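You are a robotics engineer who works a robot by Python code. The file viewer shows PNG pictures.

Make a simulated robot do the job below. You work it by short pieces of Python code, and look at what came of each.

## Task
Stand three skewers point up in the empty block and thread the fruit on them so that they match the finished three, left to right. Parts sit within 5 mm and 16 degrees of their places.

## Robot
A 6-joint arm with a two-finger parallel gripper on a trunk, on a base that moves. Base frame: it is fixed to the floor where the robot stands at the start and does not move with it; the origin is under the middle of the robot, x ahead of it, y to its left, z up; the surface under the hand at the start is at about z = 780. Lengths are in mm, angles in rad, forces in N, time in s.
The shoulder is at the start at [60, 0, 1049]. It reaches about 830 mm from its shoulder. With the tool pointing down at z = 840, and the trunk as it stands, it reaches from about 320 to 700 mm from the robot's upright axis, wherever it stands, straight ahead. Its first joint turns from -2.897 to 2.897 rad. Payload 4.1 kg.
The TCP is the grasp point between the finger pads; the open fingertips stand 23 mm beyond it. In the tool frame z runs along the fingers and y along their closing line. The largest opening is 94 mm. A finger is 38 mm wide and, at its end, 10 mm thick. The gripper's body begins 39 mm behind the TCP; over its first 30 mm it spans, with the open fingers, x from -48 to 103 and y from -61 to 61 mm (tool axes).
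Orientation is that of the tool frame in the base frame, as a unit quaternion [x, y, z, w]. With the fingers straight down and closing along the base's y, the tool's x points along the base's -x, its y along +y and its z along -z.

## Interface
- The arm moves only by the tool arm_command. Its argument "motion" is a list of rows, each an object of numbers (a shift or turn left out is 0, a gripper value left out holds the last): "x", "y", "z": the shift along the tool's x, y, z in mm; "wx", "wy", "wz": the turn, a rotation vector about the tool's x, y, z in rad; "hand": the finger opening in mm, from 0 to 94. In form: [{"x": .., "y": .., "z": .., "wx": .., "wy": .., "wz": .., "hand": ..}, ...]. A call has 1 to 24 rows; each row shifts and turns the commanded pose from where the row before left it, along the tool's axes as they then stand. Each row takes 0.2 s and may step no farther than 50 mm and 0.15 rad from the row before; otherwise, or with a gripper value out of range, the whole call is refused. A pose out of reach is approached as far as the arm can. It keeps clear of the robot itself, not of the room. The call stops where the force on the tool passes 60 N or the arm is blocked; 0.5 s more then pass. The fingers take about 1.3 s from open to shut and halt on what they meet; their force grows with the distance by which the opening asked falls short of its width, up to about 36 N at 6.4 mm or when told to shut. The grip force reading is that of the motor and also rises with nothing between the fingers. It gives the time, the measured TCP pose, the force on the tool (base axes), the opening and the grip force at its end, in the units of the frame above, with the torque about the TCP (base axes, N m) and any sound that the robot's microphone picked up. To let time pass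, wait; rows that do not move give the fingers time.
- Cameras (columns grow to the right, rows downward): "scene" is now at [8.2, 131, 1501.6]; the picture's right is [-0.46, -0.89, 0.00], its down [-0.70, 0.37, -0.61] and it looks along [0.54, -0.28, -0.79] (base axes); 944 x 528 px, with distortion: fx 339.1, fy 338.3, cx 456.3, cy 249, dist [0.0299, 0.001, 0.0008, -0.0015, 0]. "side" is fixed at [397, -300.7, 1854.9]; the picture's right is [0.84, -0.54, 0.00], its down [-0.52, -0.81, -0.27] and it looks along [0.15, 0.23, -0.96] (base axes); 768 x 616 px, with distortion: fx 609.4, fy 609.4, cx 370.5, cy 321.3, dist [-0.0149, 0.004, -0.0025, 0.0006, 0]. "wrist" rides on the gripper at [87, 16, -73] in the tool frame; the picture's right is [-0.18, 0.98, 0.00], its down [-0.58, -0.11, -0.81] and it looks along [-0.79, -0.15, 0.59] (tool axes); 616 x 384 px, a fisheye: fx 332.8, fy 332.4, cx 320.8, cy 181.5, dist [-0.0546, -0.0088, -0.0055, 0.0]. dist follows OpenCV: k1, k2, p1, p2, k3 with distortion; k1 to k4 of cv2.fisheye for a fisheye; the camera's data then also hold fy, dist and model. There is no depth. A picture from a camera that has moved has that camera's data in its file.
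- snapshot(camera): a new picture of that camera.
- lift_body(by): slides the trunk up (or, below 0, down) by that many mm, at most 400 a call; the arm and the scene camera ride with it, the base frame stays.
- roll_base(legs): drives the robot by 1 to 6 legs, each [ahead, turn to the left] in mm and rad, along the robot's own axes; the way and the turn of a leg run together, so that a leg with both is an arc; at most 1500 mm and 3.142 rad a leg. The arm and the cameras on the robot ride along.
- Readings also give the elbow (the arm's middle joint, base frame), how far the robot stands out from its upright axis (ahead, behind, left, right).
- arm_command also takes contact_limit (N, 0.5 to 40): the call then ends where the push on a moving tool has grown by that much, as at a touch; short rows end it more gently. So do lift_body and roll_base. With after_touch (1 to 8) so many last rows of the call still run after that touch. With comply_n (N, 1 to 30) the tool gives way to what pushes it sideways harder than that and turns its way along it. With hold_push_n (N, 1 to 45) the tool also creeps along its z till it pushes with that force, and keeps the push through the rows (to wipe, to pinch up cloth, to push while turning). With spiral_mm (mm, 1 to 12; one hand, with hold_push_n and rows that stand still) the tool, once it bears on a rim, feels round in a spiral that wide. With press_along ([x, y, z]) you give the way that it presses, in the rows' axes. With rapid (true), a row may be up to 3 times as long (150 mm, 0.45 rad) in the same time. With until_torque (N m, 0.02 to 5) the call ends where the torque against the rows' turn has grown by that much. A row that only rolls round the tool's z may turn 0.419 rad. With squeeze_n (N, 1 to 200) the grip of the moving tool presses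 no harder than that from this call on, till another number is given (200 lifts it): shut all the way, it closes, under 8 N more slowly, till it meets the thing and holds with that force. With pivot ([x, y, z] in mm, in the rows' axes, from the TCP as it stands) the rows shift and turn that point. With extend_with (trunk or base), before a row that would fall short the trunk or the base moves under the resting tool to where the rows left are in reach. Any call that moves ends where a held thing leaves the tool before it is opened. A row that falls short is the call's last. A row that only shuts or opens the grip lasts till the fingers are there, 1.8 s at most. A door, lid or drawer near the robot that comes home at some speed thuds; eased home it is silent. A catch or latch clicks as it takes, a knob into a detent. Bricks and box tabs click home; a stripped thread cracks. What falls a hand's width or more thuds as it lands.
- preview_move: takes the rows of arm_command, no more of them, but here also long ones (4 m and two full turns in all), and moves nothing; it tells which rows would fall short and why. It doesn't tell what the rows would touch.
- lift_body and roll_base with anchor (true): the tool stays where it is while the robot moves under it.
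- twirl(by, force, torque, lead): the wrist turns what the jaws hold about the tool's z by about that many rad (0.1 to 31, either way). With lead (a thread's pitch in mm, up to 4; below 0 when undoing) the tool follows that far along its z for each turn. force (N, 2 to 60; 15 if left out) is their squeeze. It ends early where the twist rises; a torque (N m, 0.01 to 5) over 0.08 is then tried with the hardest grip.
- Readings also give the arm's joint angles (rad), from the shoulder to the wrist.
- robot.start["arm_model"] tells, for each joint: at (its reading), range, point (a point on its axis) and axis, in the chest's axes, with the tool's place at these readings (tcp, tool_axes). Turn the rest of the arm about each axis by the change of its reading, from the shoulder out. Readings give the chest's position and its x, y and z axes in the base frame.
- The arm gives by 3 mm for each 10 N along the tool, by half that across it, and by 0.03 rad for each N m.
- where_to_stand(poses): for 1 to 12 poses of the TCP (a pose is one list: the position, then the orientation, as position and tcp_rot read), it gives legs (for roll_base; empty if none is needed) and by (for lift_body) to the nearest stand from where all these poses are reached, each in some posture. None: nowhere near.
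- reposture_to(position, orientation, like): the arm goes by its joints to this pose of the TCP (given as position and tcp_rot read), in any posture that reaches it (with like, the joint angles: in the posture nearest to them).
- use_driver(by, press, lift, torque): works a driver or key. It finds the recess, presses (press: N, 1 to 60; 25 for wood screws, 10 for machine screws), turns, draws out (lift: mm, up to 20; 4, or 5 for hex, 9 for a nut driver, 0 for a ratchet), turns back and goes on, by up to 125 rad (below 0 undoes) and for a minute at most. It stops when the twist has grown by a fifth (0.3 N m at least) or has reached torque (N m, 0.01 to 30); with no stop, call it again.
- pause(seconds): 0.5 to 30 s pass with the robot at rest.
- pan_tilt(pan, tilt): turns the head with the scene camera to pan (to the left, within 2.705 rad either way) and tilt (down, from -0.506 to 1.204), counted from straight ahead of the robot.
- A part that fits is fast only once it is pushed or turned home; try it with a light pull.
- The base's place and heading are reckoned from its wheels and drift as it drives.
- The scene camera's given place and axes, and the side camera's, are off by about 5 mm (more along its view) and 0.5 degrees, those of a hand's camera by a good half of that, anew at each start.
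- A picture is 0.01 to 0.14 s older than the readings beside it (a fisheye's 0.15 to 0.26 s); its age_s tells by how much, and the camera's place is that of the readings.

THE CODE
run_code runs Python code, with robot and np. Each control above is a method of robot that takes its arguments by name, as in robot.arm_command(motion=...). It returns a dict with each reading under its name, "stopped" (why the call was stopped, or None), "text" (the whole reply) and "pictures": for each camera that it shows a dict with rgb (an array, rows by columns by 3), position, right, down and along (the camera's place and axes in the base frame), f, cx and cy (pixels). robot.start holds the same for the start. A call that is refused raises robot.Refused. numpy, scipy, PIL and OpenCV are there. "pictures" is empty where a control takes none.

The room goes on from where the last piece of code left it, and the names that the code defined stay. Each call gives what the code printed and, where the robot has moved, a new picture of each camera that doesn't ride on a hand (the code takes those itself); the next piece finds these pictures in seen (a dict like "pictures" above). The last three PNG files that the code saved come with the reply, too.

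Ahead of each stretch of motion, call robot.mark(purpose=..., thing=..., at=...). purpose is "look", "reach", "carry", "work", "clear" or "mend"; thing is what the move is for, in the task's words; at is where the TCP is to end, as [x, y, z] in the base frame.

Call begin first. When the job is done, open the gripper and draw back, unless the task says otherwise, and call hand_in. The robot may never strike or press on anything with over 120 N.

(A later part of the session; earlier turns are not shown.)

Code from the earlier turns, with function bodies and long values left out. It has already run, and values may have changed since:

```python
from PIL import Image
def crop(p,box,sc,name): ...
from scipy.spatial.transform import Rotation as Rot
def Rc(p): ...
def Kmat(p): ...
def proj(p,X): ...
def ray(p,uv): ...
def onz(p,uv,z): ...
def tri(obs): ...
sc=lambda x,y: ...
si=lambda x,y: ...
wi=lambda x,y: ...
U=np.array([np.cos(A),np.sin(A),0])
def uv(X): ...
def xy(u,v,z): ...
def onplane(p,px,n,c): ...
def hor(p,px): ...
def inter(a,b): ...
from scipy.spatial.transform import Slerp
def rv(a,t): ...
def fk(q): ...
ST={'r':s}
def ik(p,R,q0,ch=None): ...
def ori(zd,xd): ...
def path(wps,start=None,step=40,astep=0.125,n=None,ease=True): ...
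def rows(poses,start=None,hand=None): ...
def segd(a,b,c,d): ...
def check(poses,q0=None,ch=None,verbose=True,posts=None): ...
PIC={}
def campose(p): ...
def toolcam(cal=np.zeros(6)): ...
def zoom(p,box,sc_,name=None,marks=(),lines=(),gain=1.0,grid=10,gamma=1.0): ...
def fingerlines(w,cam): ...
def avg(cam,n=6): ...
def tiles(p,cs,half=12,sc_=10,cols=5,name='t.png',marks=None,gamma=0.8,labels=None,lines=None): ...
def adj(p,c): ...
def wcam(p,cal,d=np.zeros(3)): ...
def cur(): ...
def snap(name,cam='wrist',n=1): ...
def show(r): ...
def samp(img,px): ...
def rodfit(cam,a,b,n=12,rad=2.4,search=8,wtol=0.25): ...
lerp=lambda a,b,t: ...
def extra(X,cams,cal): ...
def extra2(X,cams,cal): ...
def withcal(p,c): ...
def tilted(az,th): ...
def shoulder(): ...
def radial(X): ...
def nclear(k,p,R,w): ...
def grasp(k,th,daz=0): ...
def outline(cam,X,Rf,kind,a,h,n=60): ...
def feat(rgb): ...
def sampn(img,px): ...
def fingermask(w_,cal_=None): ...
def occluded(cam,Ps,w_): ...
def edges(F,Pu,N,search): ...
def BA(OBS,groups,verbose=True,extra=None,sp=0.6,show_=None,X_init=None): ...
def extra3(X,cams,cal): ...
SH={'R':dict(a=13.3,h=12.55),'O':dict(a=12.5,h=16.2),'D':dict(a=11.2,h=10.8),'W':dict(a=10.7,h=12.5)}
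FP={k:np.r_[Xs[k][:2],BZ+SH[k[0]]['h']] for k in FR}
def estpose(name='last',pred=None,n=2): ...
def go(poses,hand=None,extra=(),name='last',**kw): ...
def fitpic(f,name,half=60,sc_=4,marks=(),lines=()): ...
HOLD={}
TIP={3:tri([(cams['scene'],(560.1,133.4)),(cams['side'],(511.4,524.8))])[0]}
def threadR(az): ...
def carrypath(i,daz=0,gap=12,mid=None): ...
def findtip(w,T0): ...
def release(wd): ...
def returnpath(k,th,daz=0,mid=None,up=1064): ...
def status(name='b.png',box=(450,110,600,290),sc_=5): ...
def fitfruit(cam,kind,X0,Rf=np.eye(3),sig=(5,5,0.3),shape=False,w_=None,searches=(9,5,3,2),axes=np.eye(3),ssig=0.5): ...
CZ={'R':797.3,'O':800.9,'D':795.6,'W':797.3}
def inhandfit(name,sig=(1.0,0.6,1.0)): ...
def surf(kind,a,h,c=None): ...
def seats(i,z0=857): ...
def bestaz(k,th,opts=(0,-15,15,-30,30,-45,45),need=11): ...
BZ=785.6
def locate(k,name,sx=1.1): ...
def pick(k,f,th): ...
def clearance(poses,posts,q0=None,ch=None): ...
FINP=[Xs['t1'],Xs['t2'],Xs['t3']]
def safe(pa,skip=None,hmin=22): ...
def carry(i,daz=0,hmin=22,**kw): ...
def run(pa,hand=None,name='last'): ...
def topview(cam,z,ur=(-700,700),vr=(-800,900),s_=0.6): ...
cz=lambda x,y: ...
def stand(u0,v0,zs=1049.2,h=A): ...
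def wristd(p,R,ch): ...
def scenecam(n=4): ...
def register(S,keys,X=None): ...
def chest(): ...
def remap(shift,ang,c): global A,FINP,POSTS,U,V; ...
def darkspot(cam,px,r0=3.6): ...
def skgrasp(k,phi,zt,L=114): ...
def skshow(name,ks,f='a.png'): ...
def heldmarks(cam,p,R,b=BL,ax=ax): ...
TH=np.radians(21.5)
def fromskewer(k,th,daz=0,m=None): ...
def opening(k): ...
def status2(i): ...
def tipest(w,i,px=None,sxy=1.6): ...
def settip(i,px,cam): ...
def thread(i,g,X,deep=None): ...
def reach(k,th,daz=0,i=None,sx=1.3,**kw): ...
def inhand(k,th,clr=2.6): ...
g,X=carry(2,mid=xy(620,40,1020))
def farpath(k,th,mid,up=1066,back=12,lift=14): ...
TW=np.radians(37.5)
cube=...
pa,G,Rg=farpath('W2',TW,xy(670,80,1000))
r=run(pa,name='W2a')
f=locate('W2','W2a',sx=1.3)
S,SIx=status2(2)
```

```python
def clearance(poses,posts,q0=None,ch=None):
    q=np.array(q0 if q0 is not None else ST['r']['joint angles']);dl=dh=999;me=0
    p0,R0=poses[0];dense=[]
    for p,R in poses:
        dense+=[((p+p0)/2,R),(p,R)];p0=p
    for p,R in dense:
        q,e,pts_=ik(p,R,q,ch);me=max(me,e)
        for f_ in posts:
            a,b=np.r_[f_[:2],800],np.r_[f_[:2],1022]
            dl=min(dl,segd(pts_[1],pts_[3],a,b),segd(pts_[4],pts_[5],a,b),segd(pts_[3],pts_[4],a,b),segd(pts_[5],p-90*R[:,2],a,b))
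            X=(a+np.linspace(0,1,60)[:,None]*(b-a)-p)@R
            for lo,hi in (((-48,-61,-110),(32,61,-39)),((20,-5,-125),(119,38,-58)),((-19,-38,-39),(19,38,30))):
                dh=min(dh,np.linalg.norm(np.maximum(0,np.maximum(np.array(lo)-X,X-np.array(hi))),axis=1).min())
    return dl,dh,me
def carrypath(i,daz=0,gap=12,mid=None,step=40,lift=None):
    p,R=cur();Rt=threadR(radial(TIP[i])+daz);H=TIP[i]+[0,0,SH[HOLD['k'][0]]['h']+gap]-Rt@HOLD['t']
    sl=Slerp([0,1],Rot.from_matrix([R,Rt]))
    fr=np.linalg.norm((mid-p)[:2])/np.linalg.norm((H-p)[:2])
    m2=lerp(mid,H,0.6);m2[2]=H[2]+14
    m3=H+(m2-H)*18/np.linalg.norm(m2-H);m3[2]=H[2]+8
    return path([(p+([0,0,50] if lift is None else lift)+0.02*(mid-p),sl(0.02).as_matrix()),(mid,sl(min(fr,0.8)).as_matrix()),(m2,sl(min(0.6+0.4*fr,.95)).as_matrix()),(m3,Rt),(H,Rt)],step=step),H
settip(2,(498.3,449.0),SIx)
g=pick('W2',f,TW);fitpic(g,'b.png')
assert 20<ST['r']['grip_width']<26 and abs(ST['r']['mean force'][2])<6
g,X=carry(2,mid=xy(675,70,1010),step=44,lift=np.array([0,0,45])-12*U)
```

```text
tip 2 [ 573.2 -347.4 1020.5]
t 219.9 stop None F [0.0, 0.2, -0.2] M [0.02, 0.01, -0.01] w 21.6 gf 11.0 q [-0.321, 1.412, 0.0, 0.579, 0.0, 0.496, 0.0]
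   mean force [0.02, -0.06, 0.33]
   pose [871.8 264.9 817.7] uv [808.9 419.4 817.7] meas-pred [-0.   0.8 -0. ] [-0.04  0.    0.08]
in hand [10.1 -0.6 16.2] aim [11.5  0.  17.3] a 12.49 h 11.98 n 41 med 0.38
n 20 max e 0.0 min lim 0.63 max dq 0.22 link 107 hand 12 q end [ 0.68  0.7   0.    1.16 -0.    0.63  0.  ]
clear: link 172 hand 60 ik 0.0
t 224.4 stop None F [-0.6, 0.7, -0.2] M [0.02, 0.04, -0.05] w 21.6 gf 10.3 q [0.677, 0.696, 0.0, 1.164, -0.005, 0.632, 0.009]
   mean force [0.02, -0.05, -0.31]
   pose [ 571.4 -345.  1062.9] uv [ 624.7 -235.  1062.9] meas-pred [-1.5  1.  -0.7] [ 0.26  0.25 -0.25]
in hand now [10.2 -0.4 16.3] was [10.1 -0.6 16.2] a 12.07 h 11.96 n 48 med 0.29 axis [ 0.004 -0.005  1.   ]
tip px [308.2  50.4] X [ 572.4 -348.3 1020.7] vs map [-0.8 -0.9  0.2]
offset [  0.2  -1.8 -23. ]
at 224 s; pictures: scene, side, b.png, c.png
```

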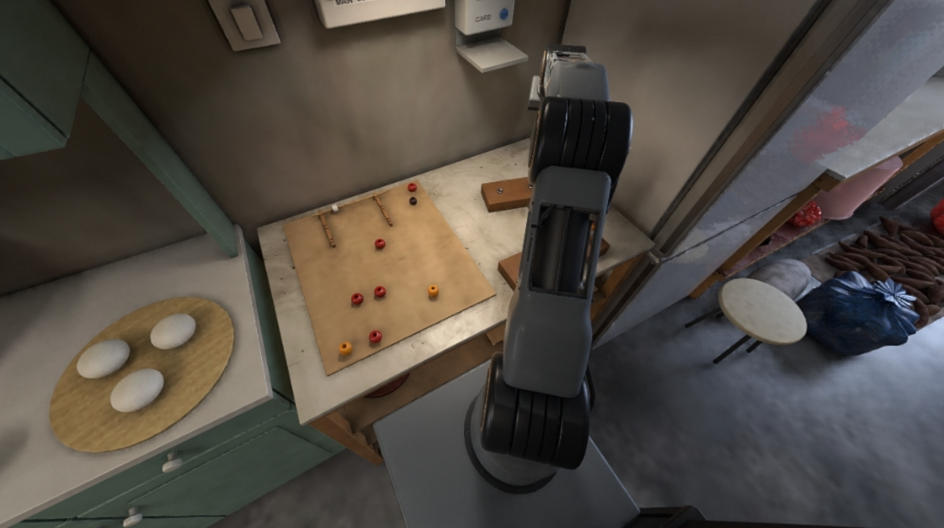

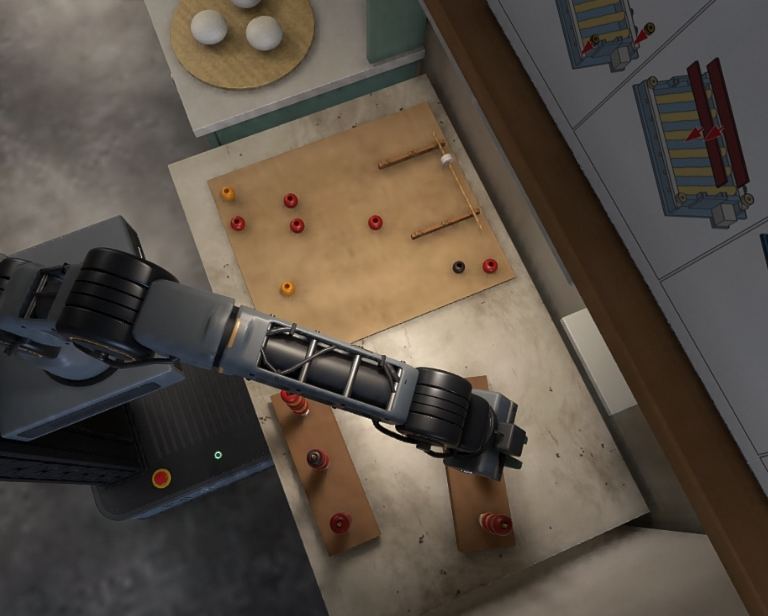

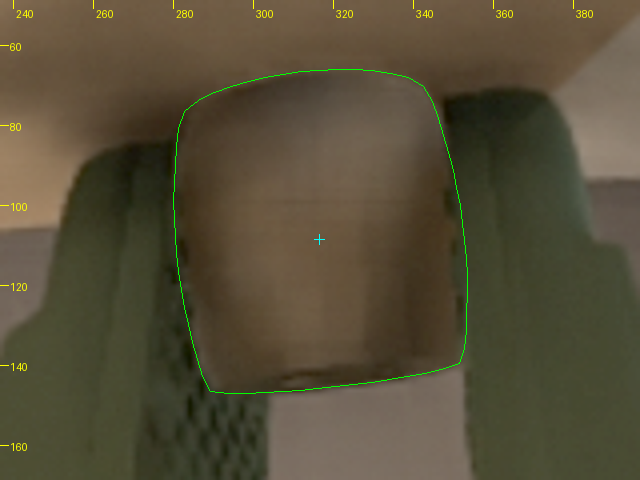

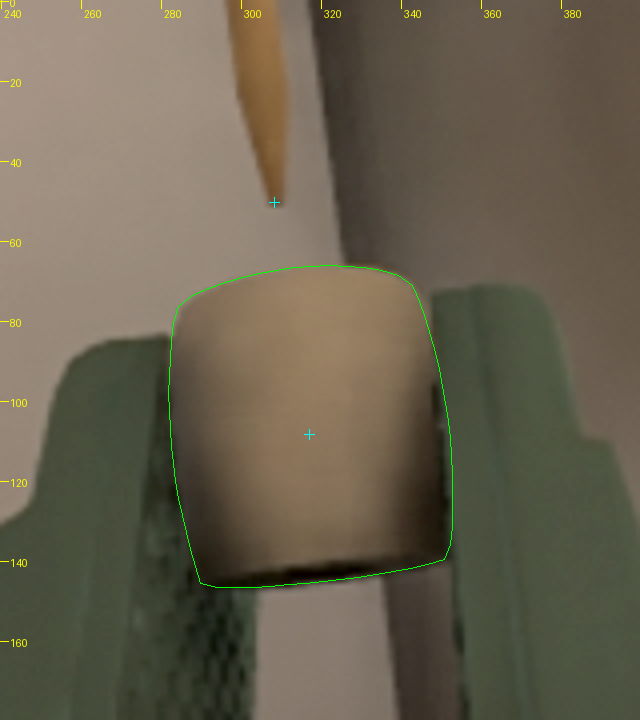

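```python
rd=np.array([np.cos(radial(TIP[2])),np.sin(radial(TIP[2])),0])
r=thread(2,g,X+0.5*rd)
assert r['stopped'] is None
release(opening('R9'))
TR=np.radians(27)
pa,G,Rg=farpath('R9',TR,xy(700,-45,1030),back=8,lift=18)
q=check(pa+[(G,Rg)],posts=FINP);safe(pa,2,12)
cube=np.array([[86,15,-71.5]])+np.array([[-a*0.792-b*0.582-c_*0.183,-a*0.148-b*0.108+c_*0.983,a*0.592-b*0.806] for a in (0,-28) for b in (-14,14) for c_ in (-14,14)])
print('nb',nclear('R9',G,Rg,40),'camera corners',np.array([uv(G+Rg@c_) for c_ in cube]).round())
print('body corners',np.array([uv(G+Rg@np.array(c_)) for c_ in [(32,61,-39),(32,-61,-39),(19,-31,23),(19,31,23)]]).round(),uv(FP['D3']))
body=np.array([(x,y,z) for x in (-48,32) for y in (-61,61) for z in (-39,-110)]+[(x,y,-177) for x in (-50,50) for y in (-50,50)])
print('max u of the hand above z 1090',max([uv(p_+R_@b)[0] for p_,R_ in pa for b in body if (p_+R_@b)[2]>1090 and uv(p_+R_@b)[1]<-85]))
```

```text
shift [ 0.5 -2.2  0. ] drop 87.7 fruit ends at 956
clear: link 131 hand 39 ik 0.0
t 228.4 stop None F [-0.7, 0.3, -1.0] M [0.04, -0.01, 0.01] w 21.6 gf 10.1 q [0.679, 0.803, 0.0, 1.248, -0.003, 0.442, 0.005]
   pose [ 572.3 -348.3  975.1] uv [ 626.2 -238.1  975.1] meas-pred [ 0.7 -1.7 -0.2] [ 0.17  0.14 -0.15]
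t 229.4 stop None F [-0.9, 1.0, 0.1] M [0.0, 0.01, -0.03] w 39.8 gf 0.0 q [0.679, 0.803, 0.0, 1.248, -0.003, 0.442, 0.005]
   mean force [0.23, 0.12, -0.04]
   pose [ 572.4 -348.6  975. ] uv [ 626.4 -238.5  975. ] meas-pred [ 0.1 -0.5 -0.1] [ 0.13  0.11 -0.11]
[ 626. -238.  990.] [ 0.68  0.78  0.    1.24 -0.    0.47  0.  ] e0.0 lim1.21 dq0.02 link173 hand90
[ 626. -238. 1022.] [ 0.68  0.75  0.    1.21 -0.    0.54  0.  ] e0.0 lim1.17 dq0.07 link195 hand94
[ 628. -233. 1061.] [ 0.67  0.71  0.    1.15  0.01  0.64 -0.02] e0.0 lim1.11 dq0.10 link225 hand112
[ 643. -195. 1071.] [ 0.61  0.67  0.    1.19 -0.01  0.66  0.01] e0.0 lim1.15 dq0.06 link237 hand122
[ 658. -155. 1074.] [ 0.54  0.64  0.    1.22 -0.03  0.67  0.04] e0.0 lim1.19 dq0.07 link245 hand136
[ 671. -116. 1065.] [ 0.48  0.62  0.    1.26 -0.04  0.67  0.04] e0.0 lim1.22 dq0.06 link248 hand150
[ 685.  -79. 1049.] [ 0.42  0.63  0.    1.29 -0.04  0.65  0.04] e0.0 lim1.26 dq0.06 link249 hand150
[ 700.  -44. 1030.] [ 0.36  0.66  0.    1.29 -0.03  0.64  0.04] e0.0 lim1.25 dq0.06 link250 hand158
[ 720.  -13. 1009.] [ 0.3   0.72  0.    1.25 -0.04  0.64  0.05] e0.0 lim1.21 dq0.06 link253 hand176
[741.  16. 986.] [ 0.25  0.8   0.    1.18 -0.05  0.65  0.07] e0.0 lim1.15 dq0.08 link256 hand201
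[762.  42. 959.] [ 0.21  0.89  0.    1.09 -0.04  0.66  0.07] e0.0 lim1.06 dq0.09 link256 hand227
[782.  62. 927.] [ 0.17  1.01  0.    0.97 -0.03  0.68  0.04] e0.0 lim0.93 dq0.12 link243 hand252
[797.  69. 888.] [ 0.16  1.14  0.    0.84 -0.    0.69  0.  ] e0.0 lim0.81 dq0.13 link224 hand268
[803.  69. 857.] [ 0.16  1.23  0.    0.76 -0.    0.68  0.  ] e0.0 lim0.73 dq0.09 link211 hand274
[805.  67. 842.] [0.17 1.27 0.   0.73 0.   0.67 0.  ] e0.0 lim0.69 dq0.04 link204 hand275
[808.  67. 817.] [0.17 1.35 0.   0.64 0.   0.67 0.  ] e0.0 lim0.61 dq0.08 link196 hand278
n 16 max e 0.0 min lim 0.61 max dq 0.13 link 173 hand 90 q end [0.17 1.35 0.   0.64 0.   0.67 0.  ]
clear: link 133 hand 45 ik 0.0
nb 29.142216955884 camera corners [[697.  88. 827.]
 [706. 114. 829.]
 [700.  84. 855.]
 [709. 110. 857.]
 [671.  96. 832.]
 [680. 123. 834.]
 [674.  93. 859.]
 [683. 119. 862.]]
body corners [[773. 134. 838.]
 [753.  14. 838.]
 [797.  37. 788.]
 [807.  98. 788.]] [751.606  87.281 795.6  ]
max u of the hand above z 1090 705.1962698718543
at 229 s; pictures: scene, side, d.png
```

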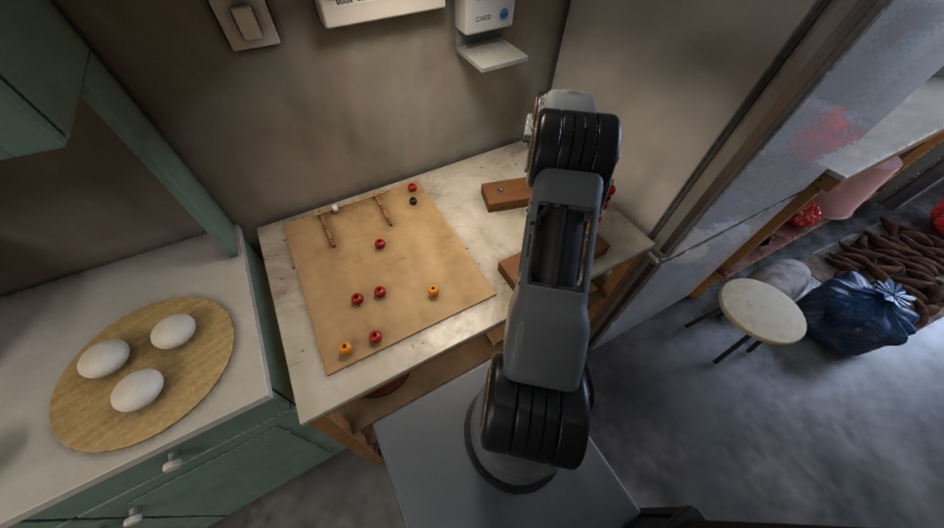

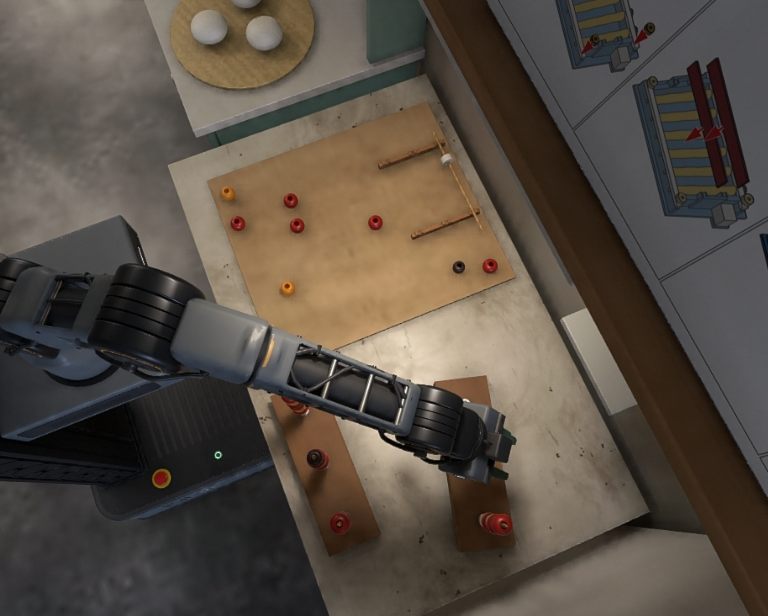

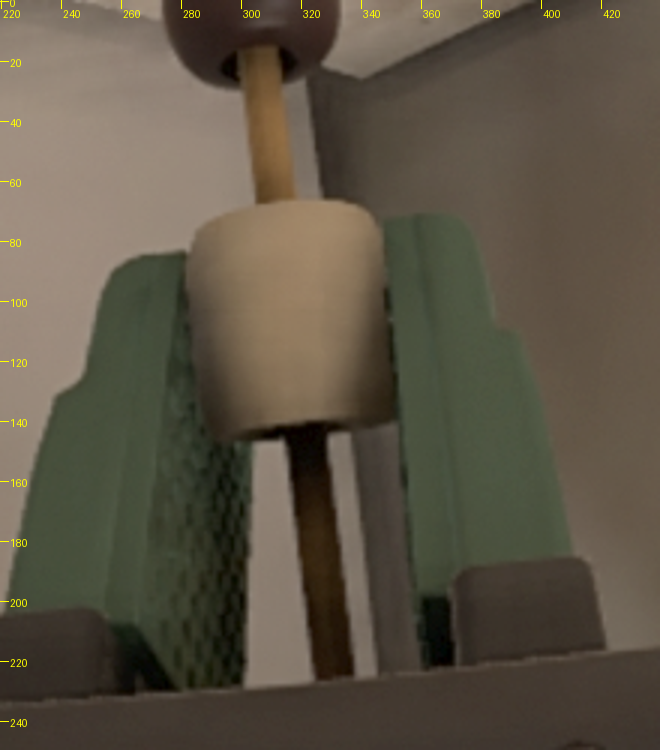

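```python
pa,G,Rg=farpath('R9',TR,xy(688,-40,1030),back=8,lift=18,up=1068);safe(pa,2,12)
robot.mark(purpose='reach',thing='red fruit',at=[float(a) for a in G])
r=run(pa,name='R9a');assert r['stopped'] is None
f=locate('R9','R9a',sx=1.3);fitpic(f,'a.png',half=70);S,SIx=status2(2)
```

```text
clear: link 133 hand 45 ik 0.0
t 233.1 stop None F [-0.6, 0.0, 0.3] M [0.05, 0.02, -0.01] w 39.8 gf 0.0 q [0.164, 1.278, 0.0, 0.714, -0.007, 0.675, 0.005]
   mean force [0.07, -0.17, -0.24]
   pose [804.2 -80.6 842.5] uv [805.4  67.3 842.5] meas-pred [ 1.1  0.1 -0. ] [-0.35 -0.15  0.02]
R9 raw vs map [-2.2  0.1 -0. ] fused [-1.4 -0.3 -0.5] a 13.52 h 13.07 n 60 med 0.35
at 233 s; pictures: scene, side, a.png, b.png, c.png
```

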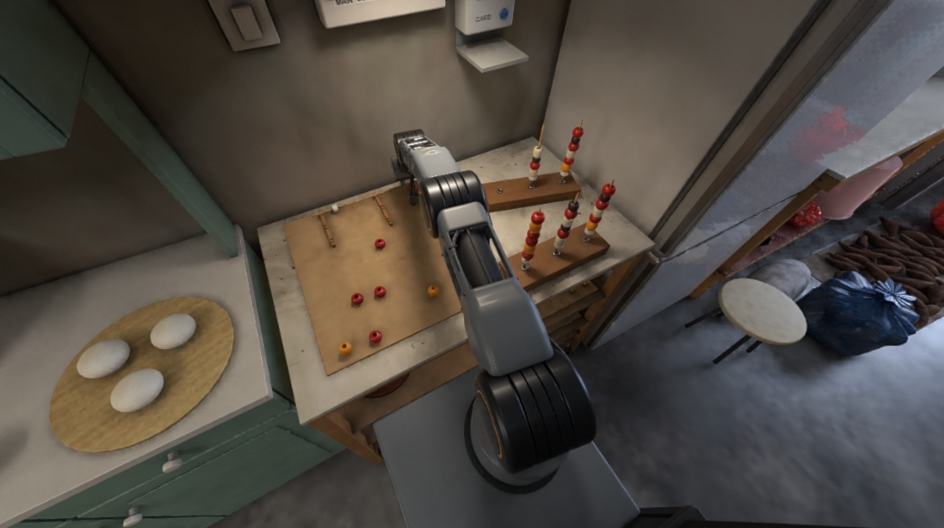

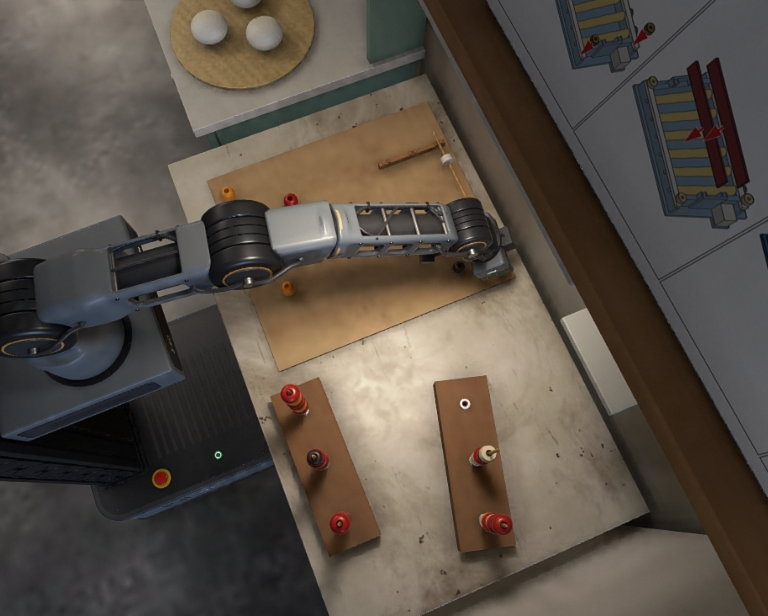

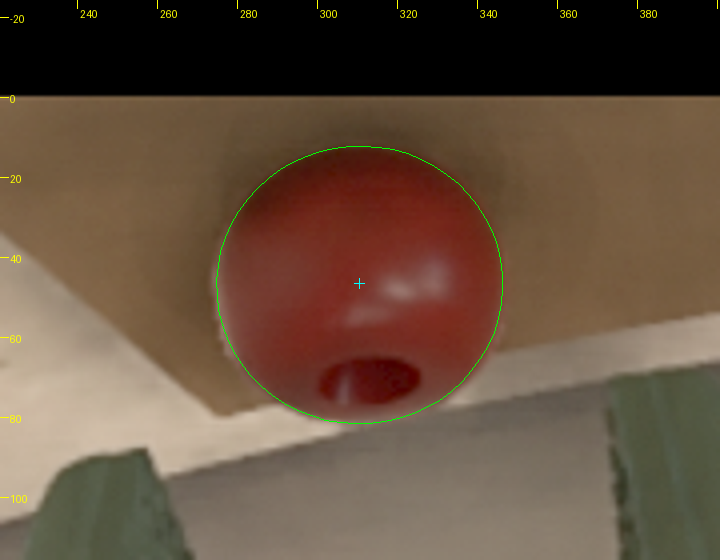

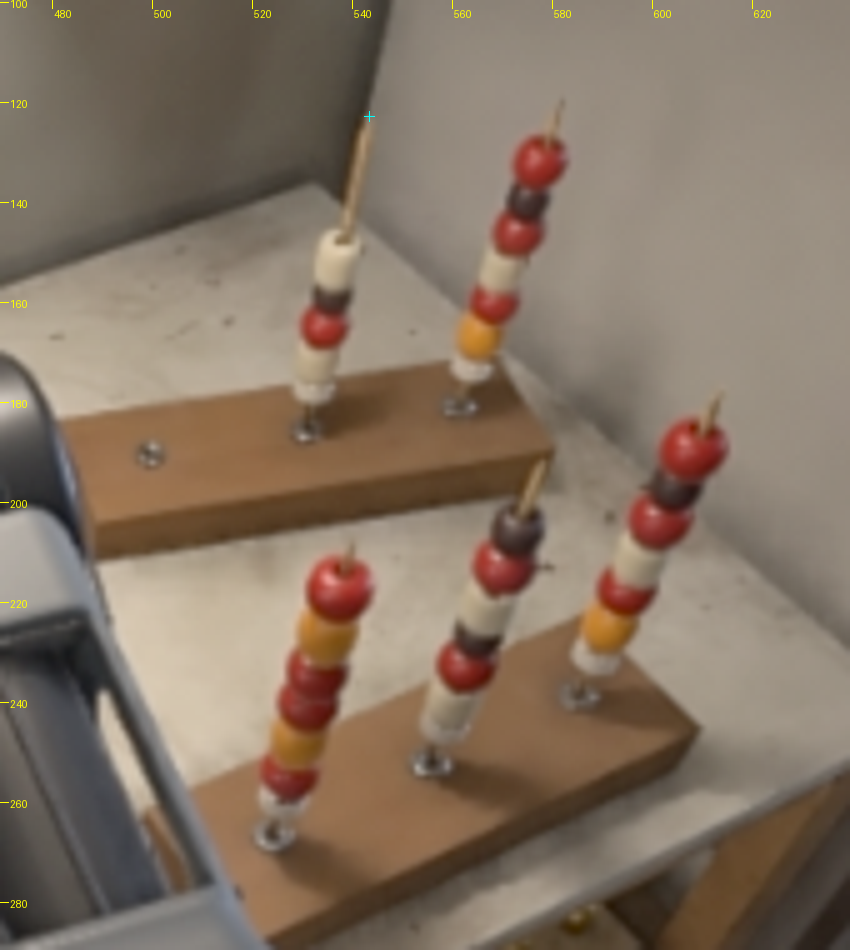

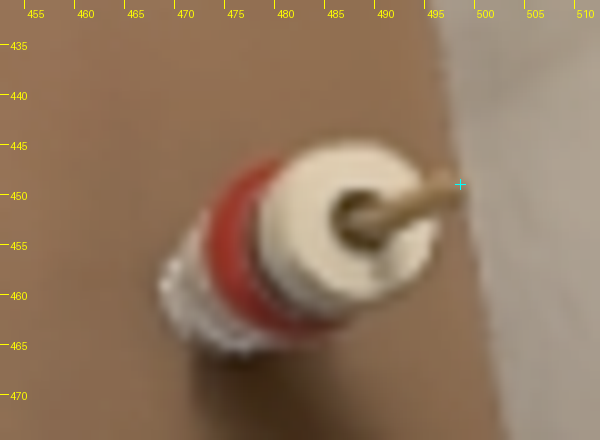

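```python
f['X']=f['X']+[0,0,0.5]
g=pick('R9',f,TR);fitpic(g,'b.png')
assert 24<ST['r']['grip_width']<29 and abs(ST['r']['mean force'][2])<6
g,X=carry(2,mid=xy(688,-40,1030),lift=np.array([0,0,48])-8*U)
```

```text
t 235.7 stop None F [0.4, -0.4, 0.7] M [0.02, -0.01, -0.01] w 25.8 gf 10.3 q [0.168, 1.344, 0.0, 0.66, -0.003, 0.668, -0.002]
   mean force [-0.08, -0.02, -0.08]
   pose [804.9 -82.7 817.3] uv [806.5  65.4 817.3] meas-pred [-0.7 -0.9 -0.1] [-0.05  0.2   0.04]
in hand [11.7 -0.1 17.3] aim [11.5  0.  16.6] a 13.42 h 11.98 n 60 med 0.55
n 15 max e 0.0 min lim 0.67 max dq 0.12 link 111 hand 16 q end [ 0.68  0.83  0.    0.87 -0.    0.97  0.  ]
clear: link 171 hand 60 ik 0.0
t 239.2 stop None F [0.8, -0.7, -0.9] M [0.0, -0.01, 0.0] w 25.8 gf 10.1 q [0.677, 0.831, 0.0, 0.871, -0.003, 0.972, 0.0]
   mean force [-0.41, -0.17, 0.2]
   pose [ 574.2 -348.8 1067.1] uv [ 628.1 -238.3 1067.1] meas-pred [-1.1  0.7  1.1] [-0.   -0.04  0.02]
in hand now [11.4 -0.2 17.7] was [11.7 -0.1 17.3] a 13.37 h 12.09 n 60 med 0.33 axis [-0.001  0.     1.   ]
tip px [313.6  44.3] X [ 573.6 -347.6 1020.6] vs map [ 0.4 -0.2  0.1]
offset [  1.   -0.2 -25.6]
at 239 s; pictures: scene, side, b.png, c.png
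```

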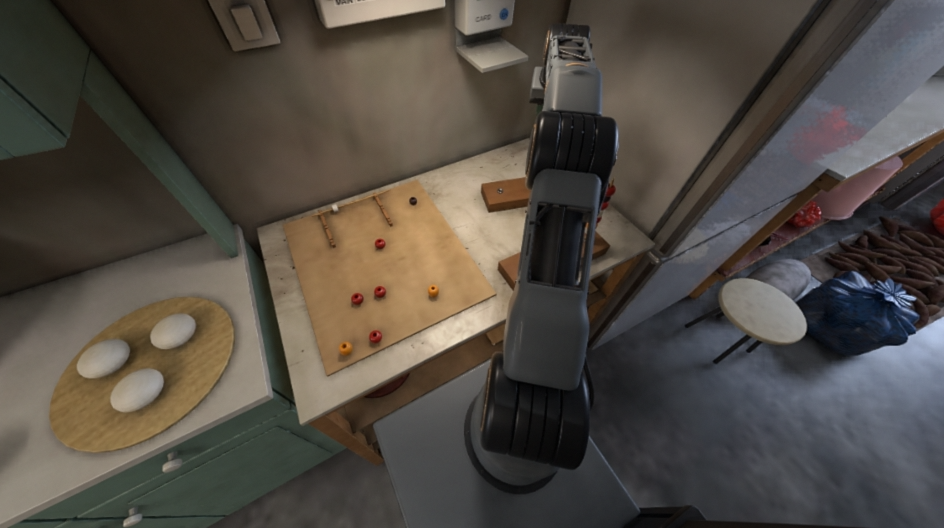

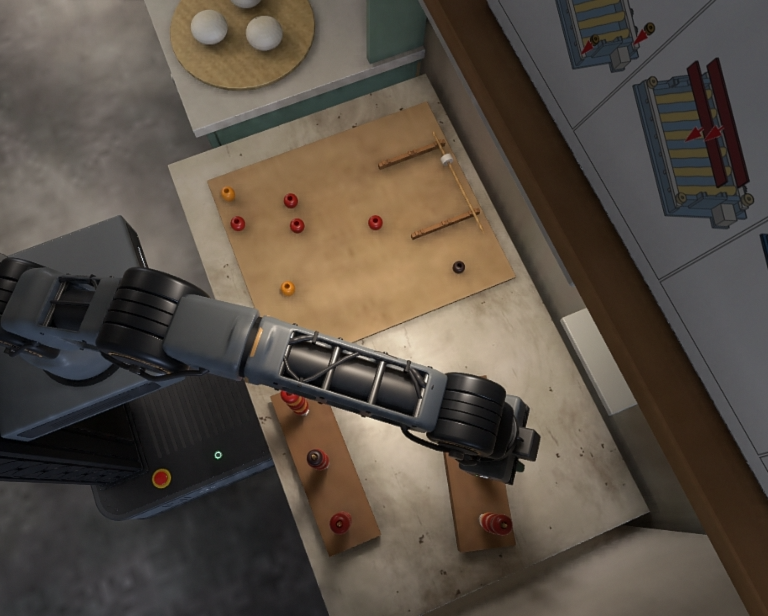

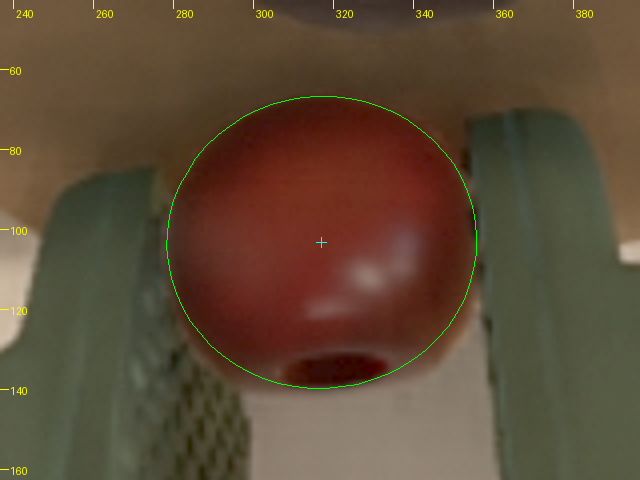

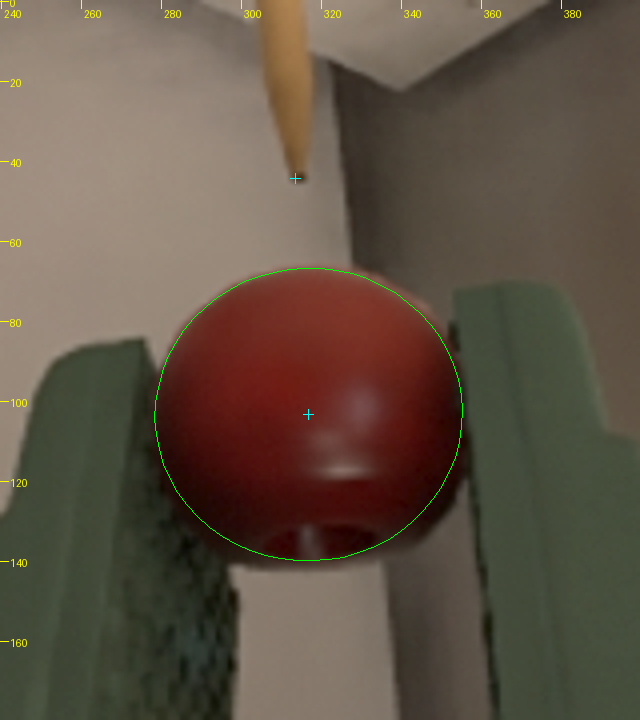

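```python
r=thread(2,g,X,deep=960)
assert r['stopped'] is None
release(opening('D3'))
pa,G,Rg=farpath('D3',TH,xy(675,-35,1030),back=6,lift=19,up=1068);check(pa+[(G,Rg)],posts=FINP,verbose=False);safe(pa,2,12)
robot.mark(purpose='reach',thing='dark fruit',at=[float(a) for a in G])
r=run(pa,name='D3a');assert r['stopped'] is None
f=locate('D3','D3a',sx=1.3);fitpic(f,'a.png',half=70);S,SIx=status2(2)
im=Image.new('RGB',(660+600,750));im.paste(Image.open('d.png'),(0,0));im.paste(Image.open('c.png'),(660,0));im.save('c.png')
```

```text
shift [ 1.  -0.2  0. ] drop 84.0 fruit ends at 962
clear: link 125 hand 37 ik 0.0
t 243.2 stop None F [0.5, 0.2, 0.6] M [0.0, 0.0, 0.01] w 25.8 gf 10.0 q [0.675, 0.89, 0.0, 1.016, -0.005, 0.766, 0.003]
   pose [ 575.6 -349.4  982.7] uv [ 629.6 -238.6  982.7] meas-pred [ 0.6 -0.5 -0.6] [ 0.03 -0.05 -0.01]
t 244.0 stop None F [0.0, -0.1, 0.1] M [0.0, 0.0, 0.02] w 34.7 gf 0.0 q [0.677, 0.888, 0.0, 1.014, -0.005, 0.768, 0.003]
   mean force [-0.4, -0.1, -0.38]
   pose [ 575.8 -349.9  983.6] uv [ 629.9 -239.1  983.6] meas-pred [ 0.2 -0.7  1.3] [ 0.   -0.07 -0.02]
n 16 max e 0.0 min lim 0.86 max dq 0.10 link 193 hand 104 q end [0.15 1.14 0.   1.05 0.   0.58 0.  ]
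clear: link 130 hand 45 ik 0.0
t 247.5 stop None F [0.2, 0.2, -1.0] M [0.03, 0.01, -0.01] w 34.7 gf 0.0 q [0.147, 1.089, 0.0, 1.07, -0.005, 0.609, 0.003]
   mean force [-0.33, 0.25, -0.19]
   pose [757.1 -51.8 840. ] uv [753.8  87.1 840. ] meas-pred [ 1.2 -0.2 -1.6] [-0.14  0.14  0.11]
D3 raw vs map [-0.9 -1.8  0. ] fused [-0.9 -1.8  0. ] a 11.83 h 12.23 n 60 med 0.35
at 248 s; pictures: scene, side, a.png, b.png, c.png
```

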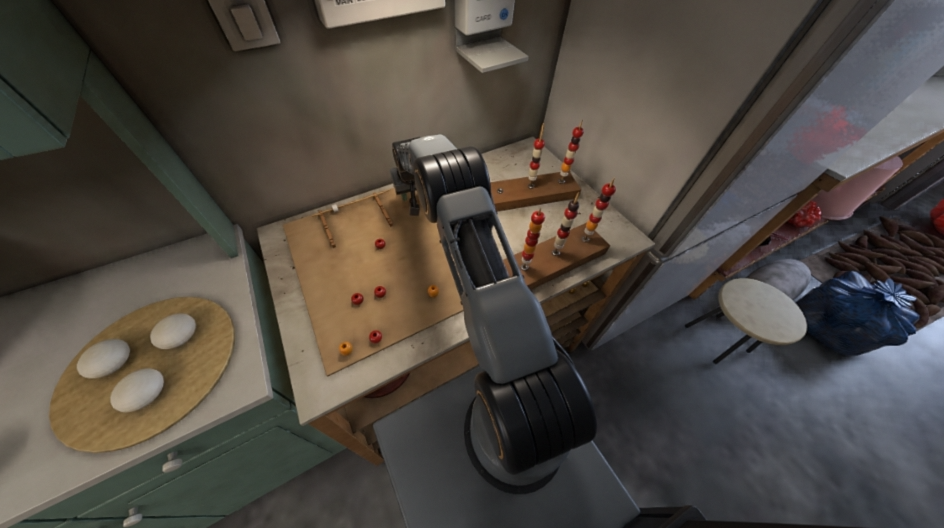

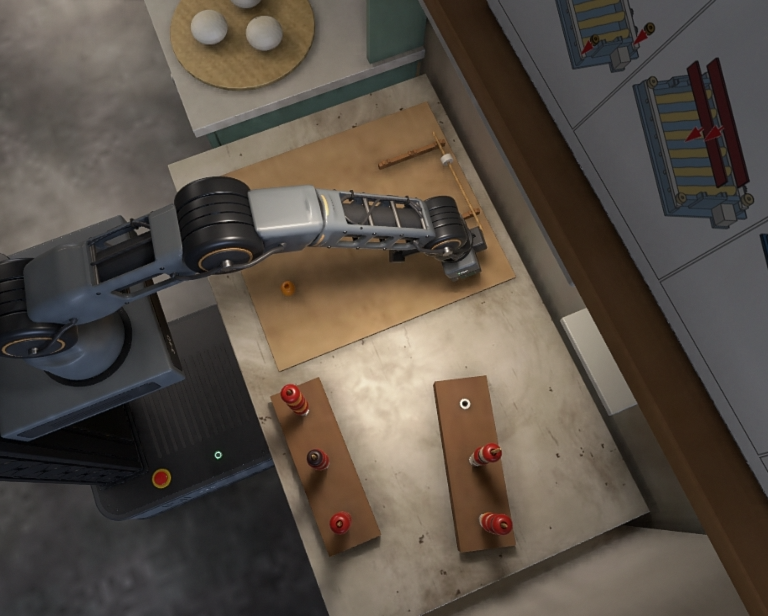

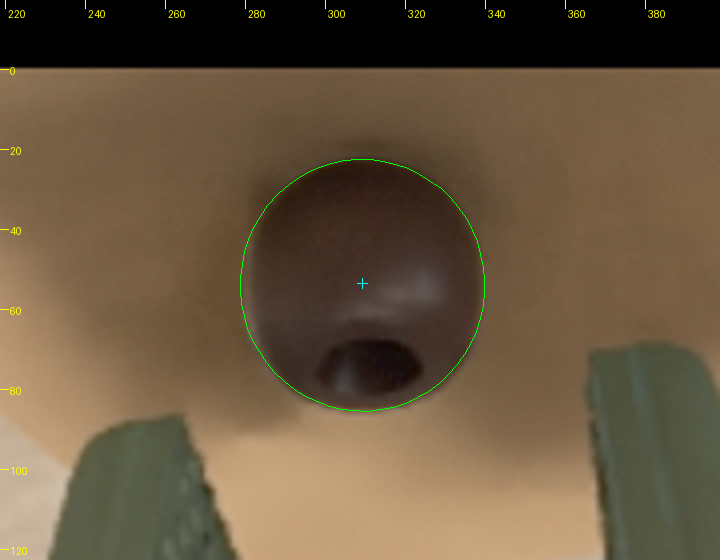

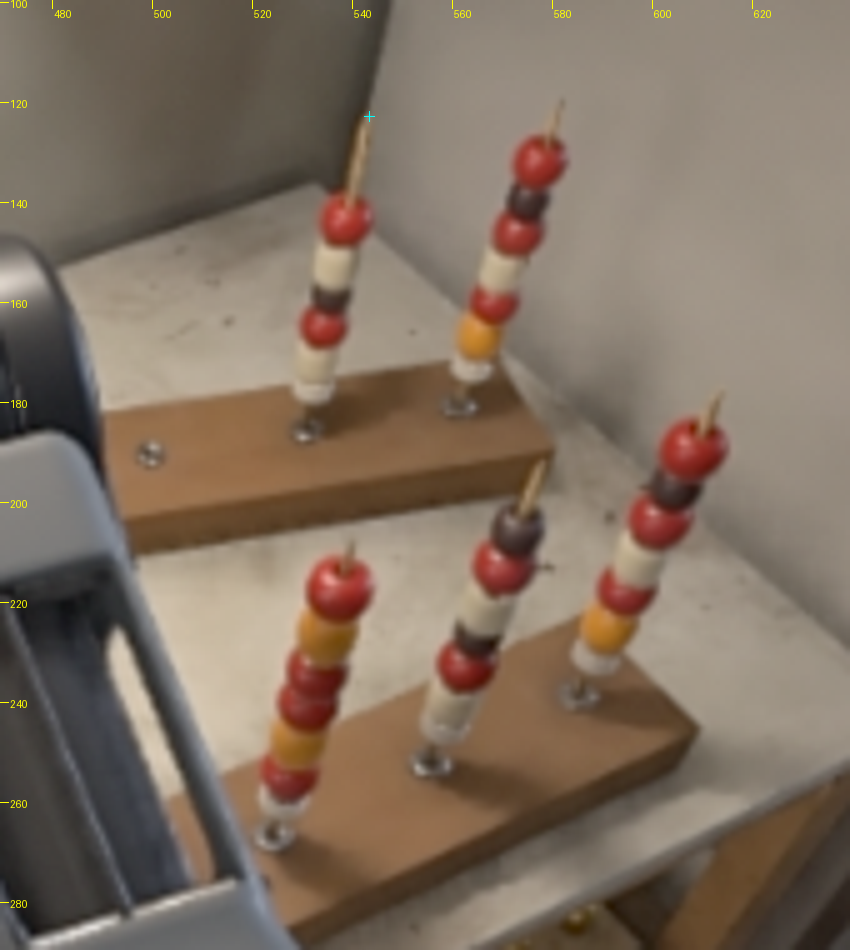

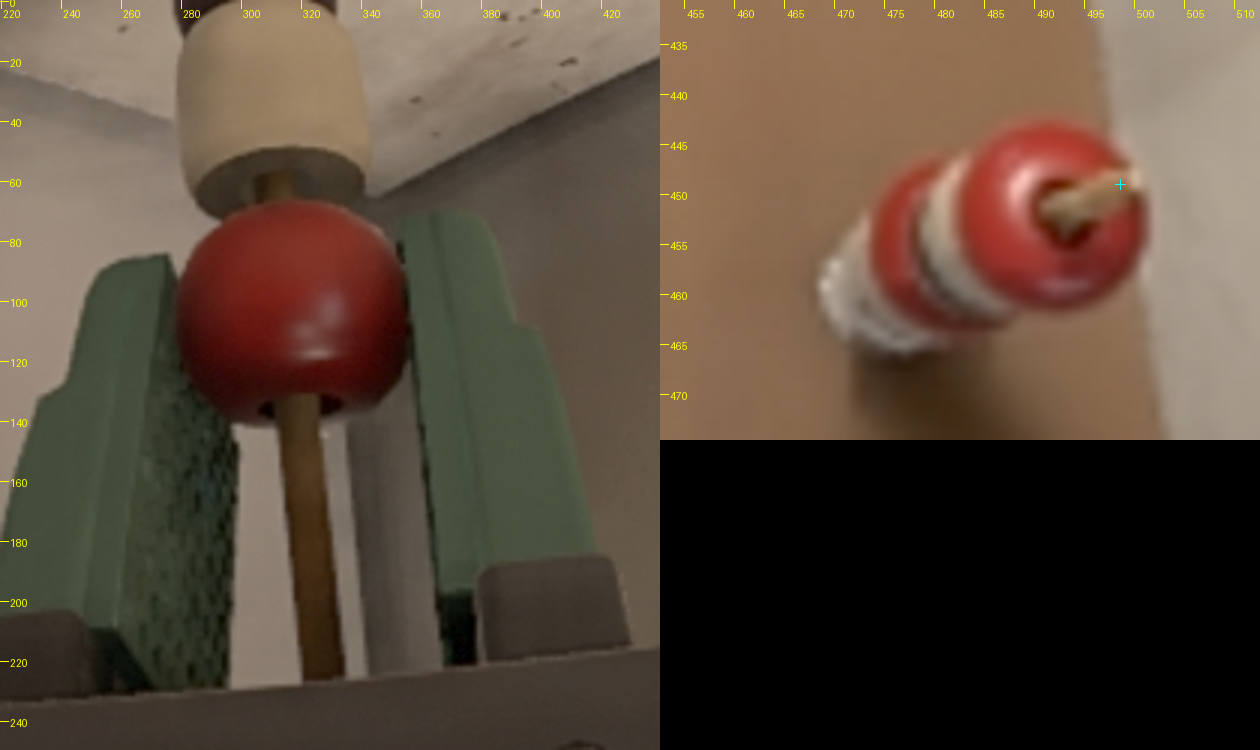

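```python
settip(2,(498.6,448.8),SIx)
g=pick('D3',f,TH);fitpic(g,'b.png')
assert 19<ST['r']['grip_width']<25 and abs(ST['r']['mean force'][2])<6
g,X=carry(2,mid=xy(675,-35,1030))
```

```text
tip 2 [ 573.7 -347.4 1020.5]
t 250.1 stop None F [-1.2, 0.4, 0.4] M [0.0, 0.0, 0.02] w 21.9 gf 9.8 q [0.15, 1.136, 0.0, 1.054, -0.002, 0.578, -0.003]
   mean force [-0.13, -0.05, 0.31]
   pose [756.9 -53.  816. ] uv [753.9  85.8 816. ] meas-pred [-0.8  1.5 -0.9] [-0.09  0.16  0.07]
in hand [ 9.9  0.  17.8] aim [11.   0.  18.2] a 11.65 h 11.75 n 56 med 0.54
n 15 max e 0.0 min lim 0.65 max dq 0.12 link 110 hand 15 q end [ 0.68  0.93  0.    0.68 -0.    1.16  0.  ]
clear: link 169 hand 59 ik 0.0
t 253.7 stop None F [-0.2, -0.1, 0.1] M [-0.05, 0.0, -0.01] w 21.9 gf 9.7 q [0.679, 0.932, 0.0, 0.674, 0.0, 1.164, -0.005]
   mean force [0.27, -0.29, -0.27]
   pose [ 575.1 -349.5 1064.8] uv [ 629.2 -238.9 1064.8] meas-pred [-0.6 -0.   0.6] [ 0.09 -0.06  0.3 ]
in hand now [ 9.8  0.2 17.7] was [ 9.9  0.  17.8] a 11.98 h 11.70 n 52 med 0.51 axis [-0.001 -0.002  1.   ]
tip px [317.3  53.3] X [ 574.4 -347.2 1020.6] vs map [0.8 0.2 0.1]
offset [  1.    0.1 -24.1]
at 254 s; pictures: scene, side, b.png, c.png
```

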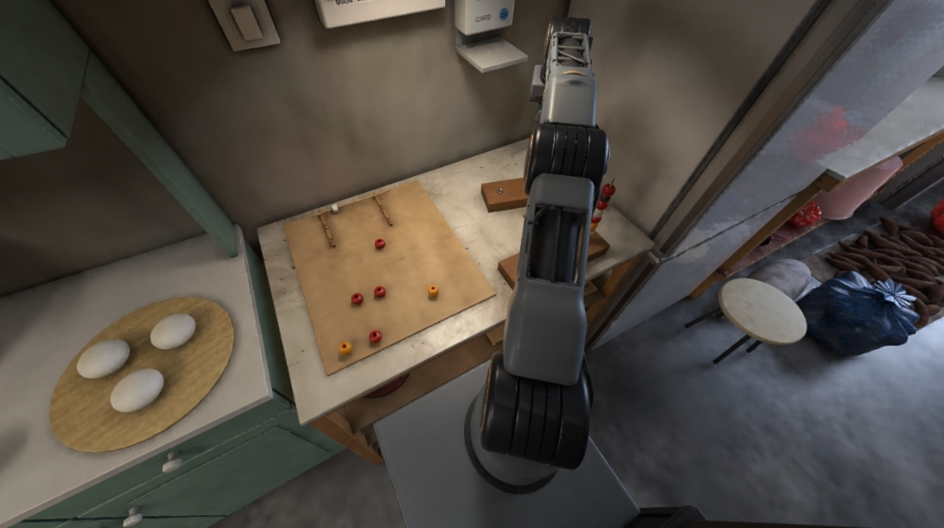

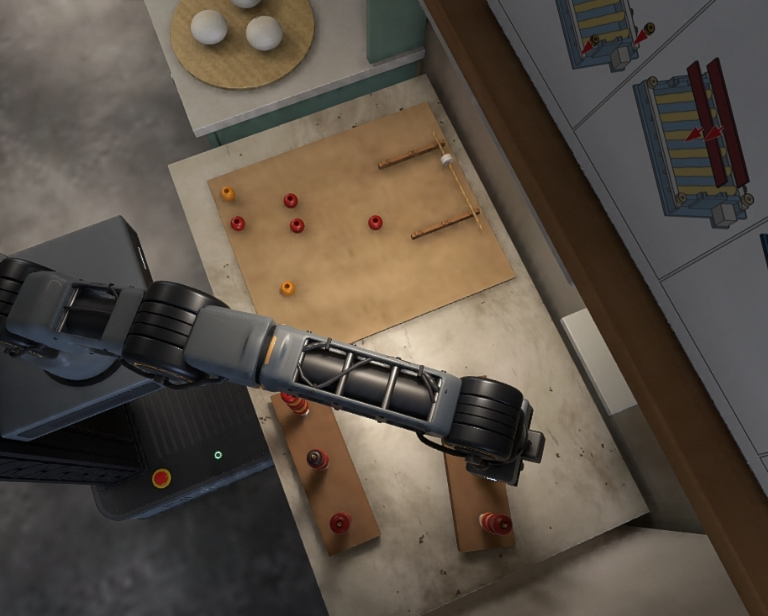

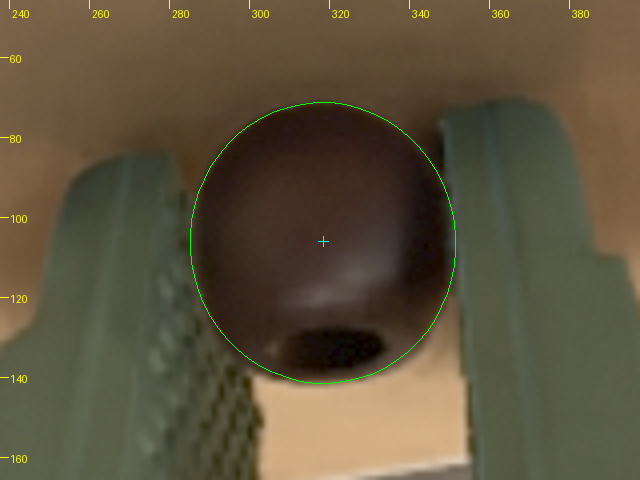

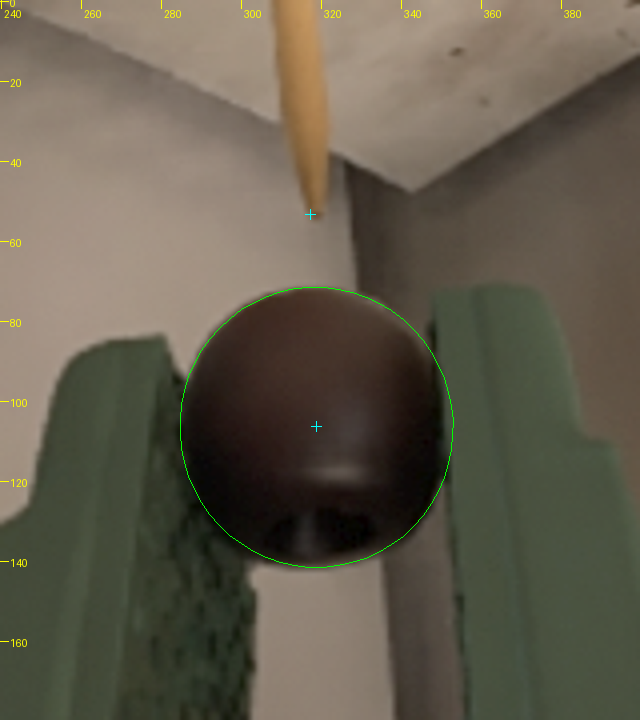

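```python
import inspect
X,_=tipest(g['cam'],2,(318.7,53.8));print(X.round(1),(X-g['X']).round(1))
r=thread(2,g,X,deep=981);print(r['text'][:600]); assert r['stopped'] is None; r=release(35)
zoom(PIC['rel'],(220,0,440,250),3,'a.png',gamma=0.7,grid=20)
S,SIx=status2(2)
```

```text
tip px [318.7  53.8] X [ 575.  -347.2 1020.7] vs map [1.4 0.2 0.2]
[ 575.  -347.2 1020.7] [  1.6   0.2 -24. ]
shift [1.6 0.2 0. ] drop 63.7 fruit ends at 981
clear: link 129 hand 45 ik 0.0
t 256.9 stop None F [0.0, -1.2, -0.2] M [-0.03, 0.02, 0.0] w 21.9 gf 10.1 q [0.675, 0.951, 0.0, 0.827, -0.002, 0.991, -0.002]
   pose [ 577.2 -349.8 1001.9] uv [ 631.3 -238.8 1001.9] meas-pred [ 0.6 -0.7  1.2] [ 0.09 -0.01  0.15]
t: 256.9
position: [577.2, -350.3, 1003.0]
tcp_rot: [0.407, 0.895, -0.077, 0.168]
force: [0.0, -1.2, -0.2]
moment: [-0.03, 0.02, 0.0]
grip_width: 21.9
grasp_force: 10.1
joint angles: [0.675, 0.951, 0.0, 0.827, -0.002, 0.991, -0.002]
elbow: [310.5, -47.9, 1200.6]
joints allow a turn about the tool's z of: [2.967, -2.967]
trunk travel left (down, up): [-479.0, 111.0]
robot x, y, heading: [77.9, 169.9, -0.183]
stands out: [626.0, 263.0, 268.0, 468.0]
chest position: [75.8, 172.1, 1049.5]
chest axes: [[0.9836, -0.1804, 0.0], [0.1804, 0.9836, 0.0], [0.0, 0.0, 1.0]]
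head pan, tilt: [-0.478, 0.916]
t 257.7 stop None F [0.1, 0.4, 0.1] M [0.03, -0.04, -0.03] w 35.1 gf 0.0 q [0.675, 0.951, 0.0, 0.827, -0.002, 0.991, -0.002]
   mean force [0.06, -0.23, 0.27]
   pose [ 577.4 -350.  1002. ] uv [ 631.5 -238.9 1002. ] meas-pred [ 0.3 -0.3  0.1] [ 0.06 -0.01  0.11]
at 258 s; pictures: scene, side, a.png, b.png, c.png
```

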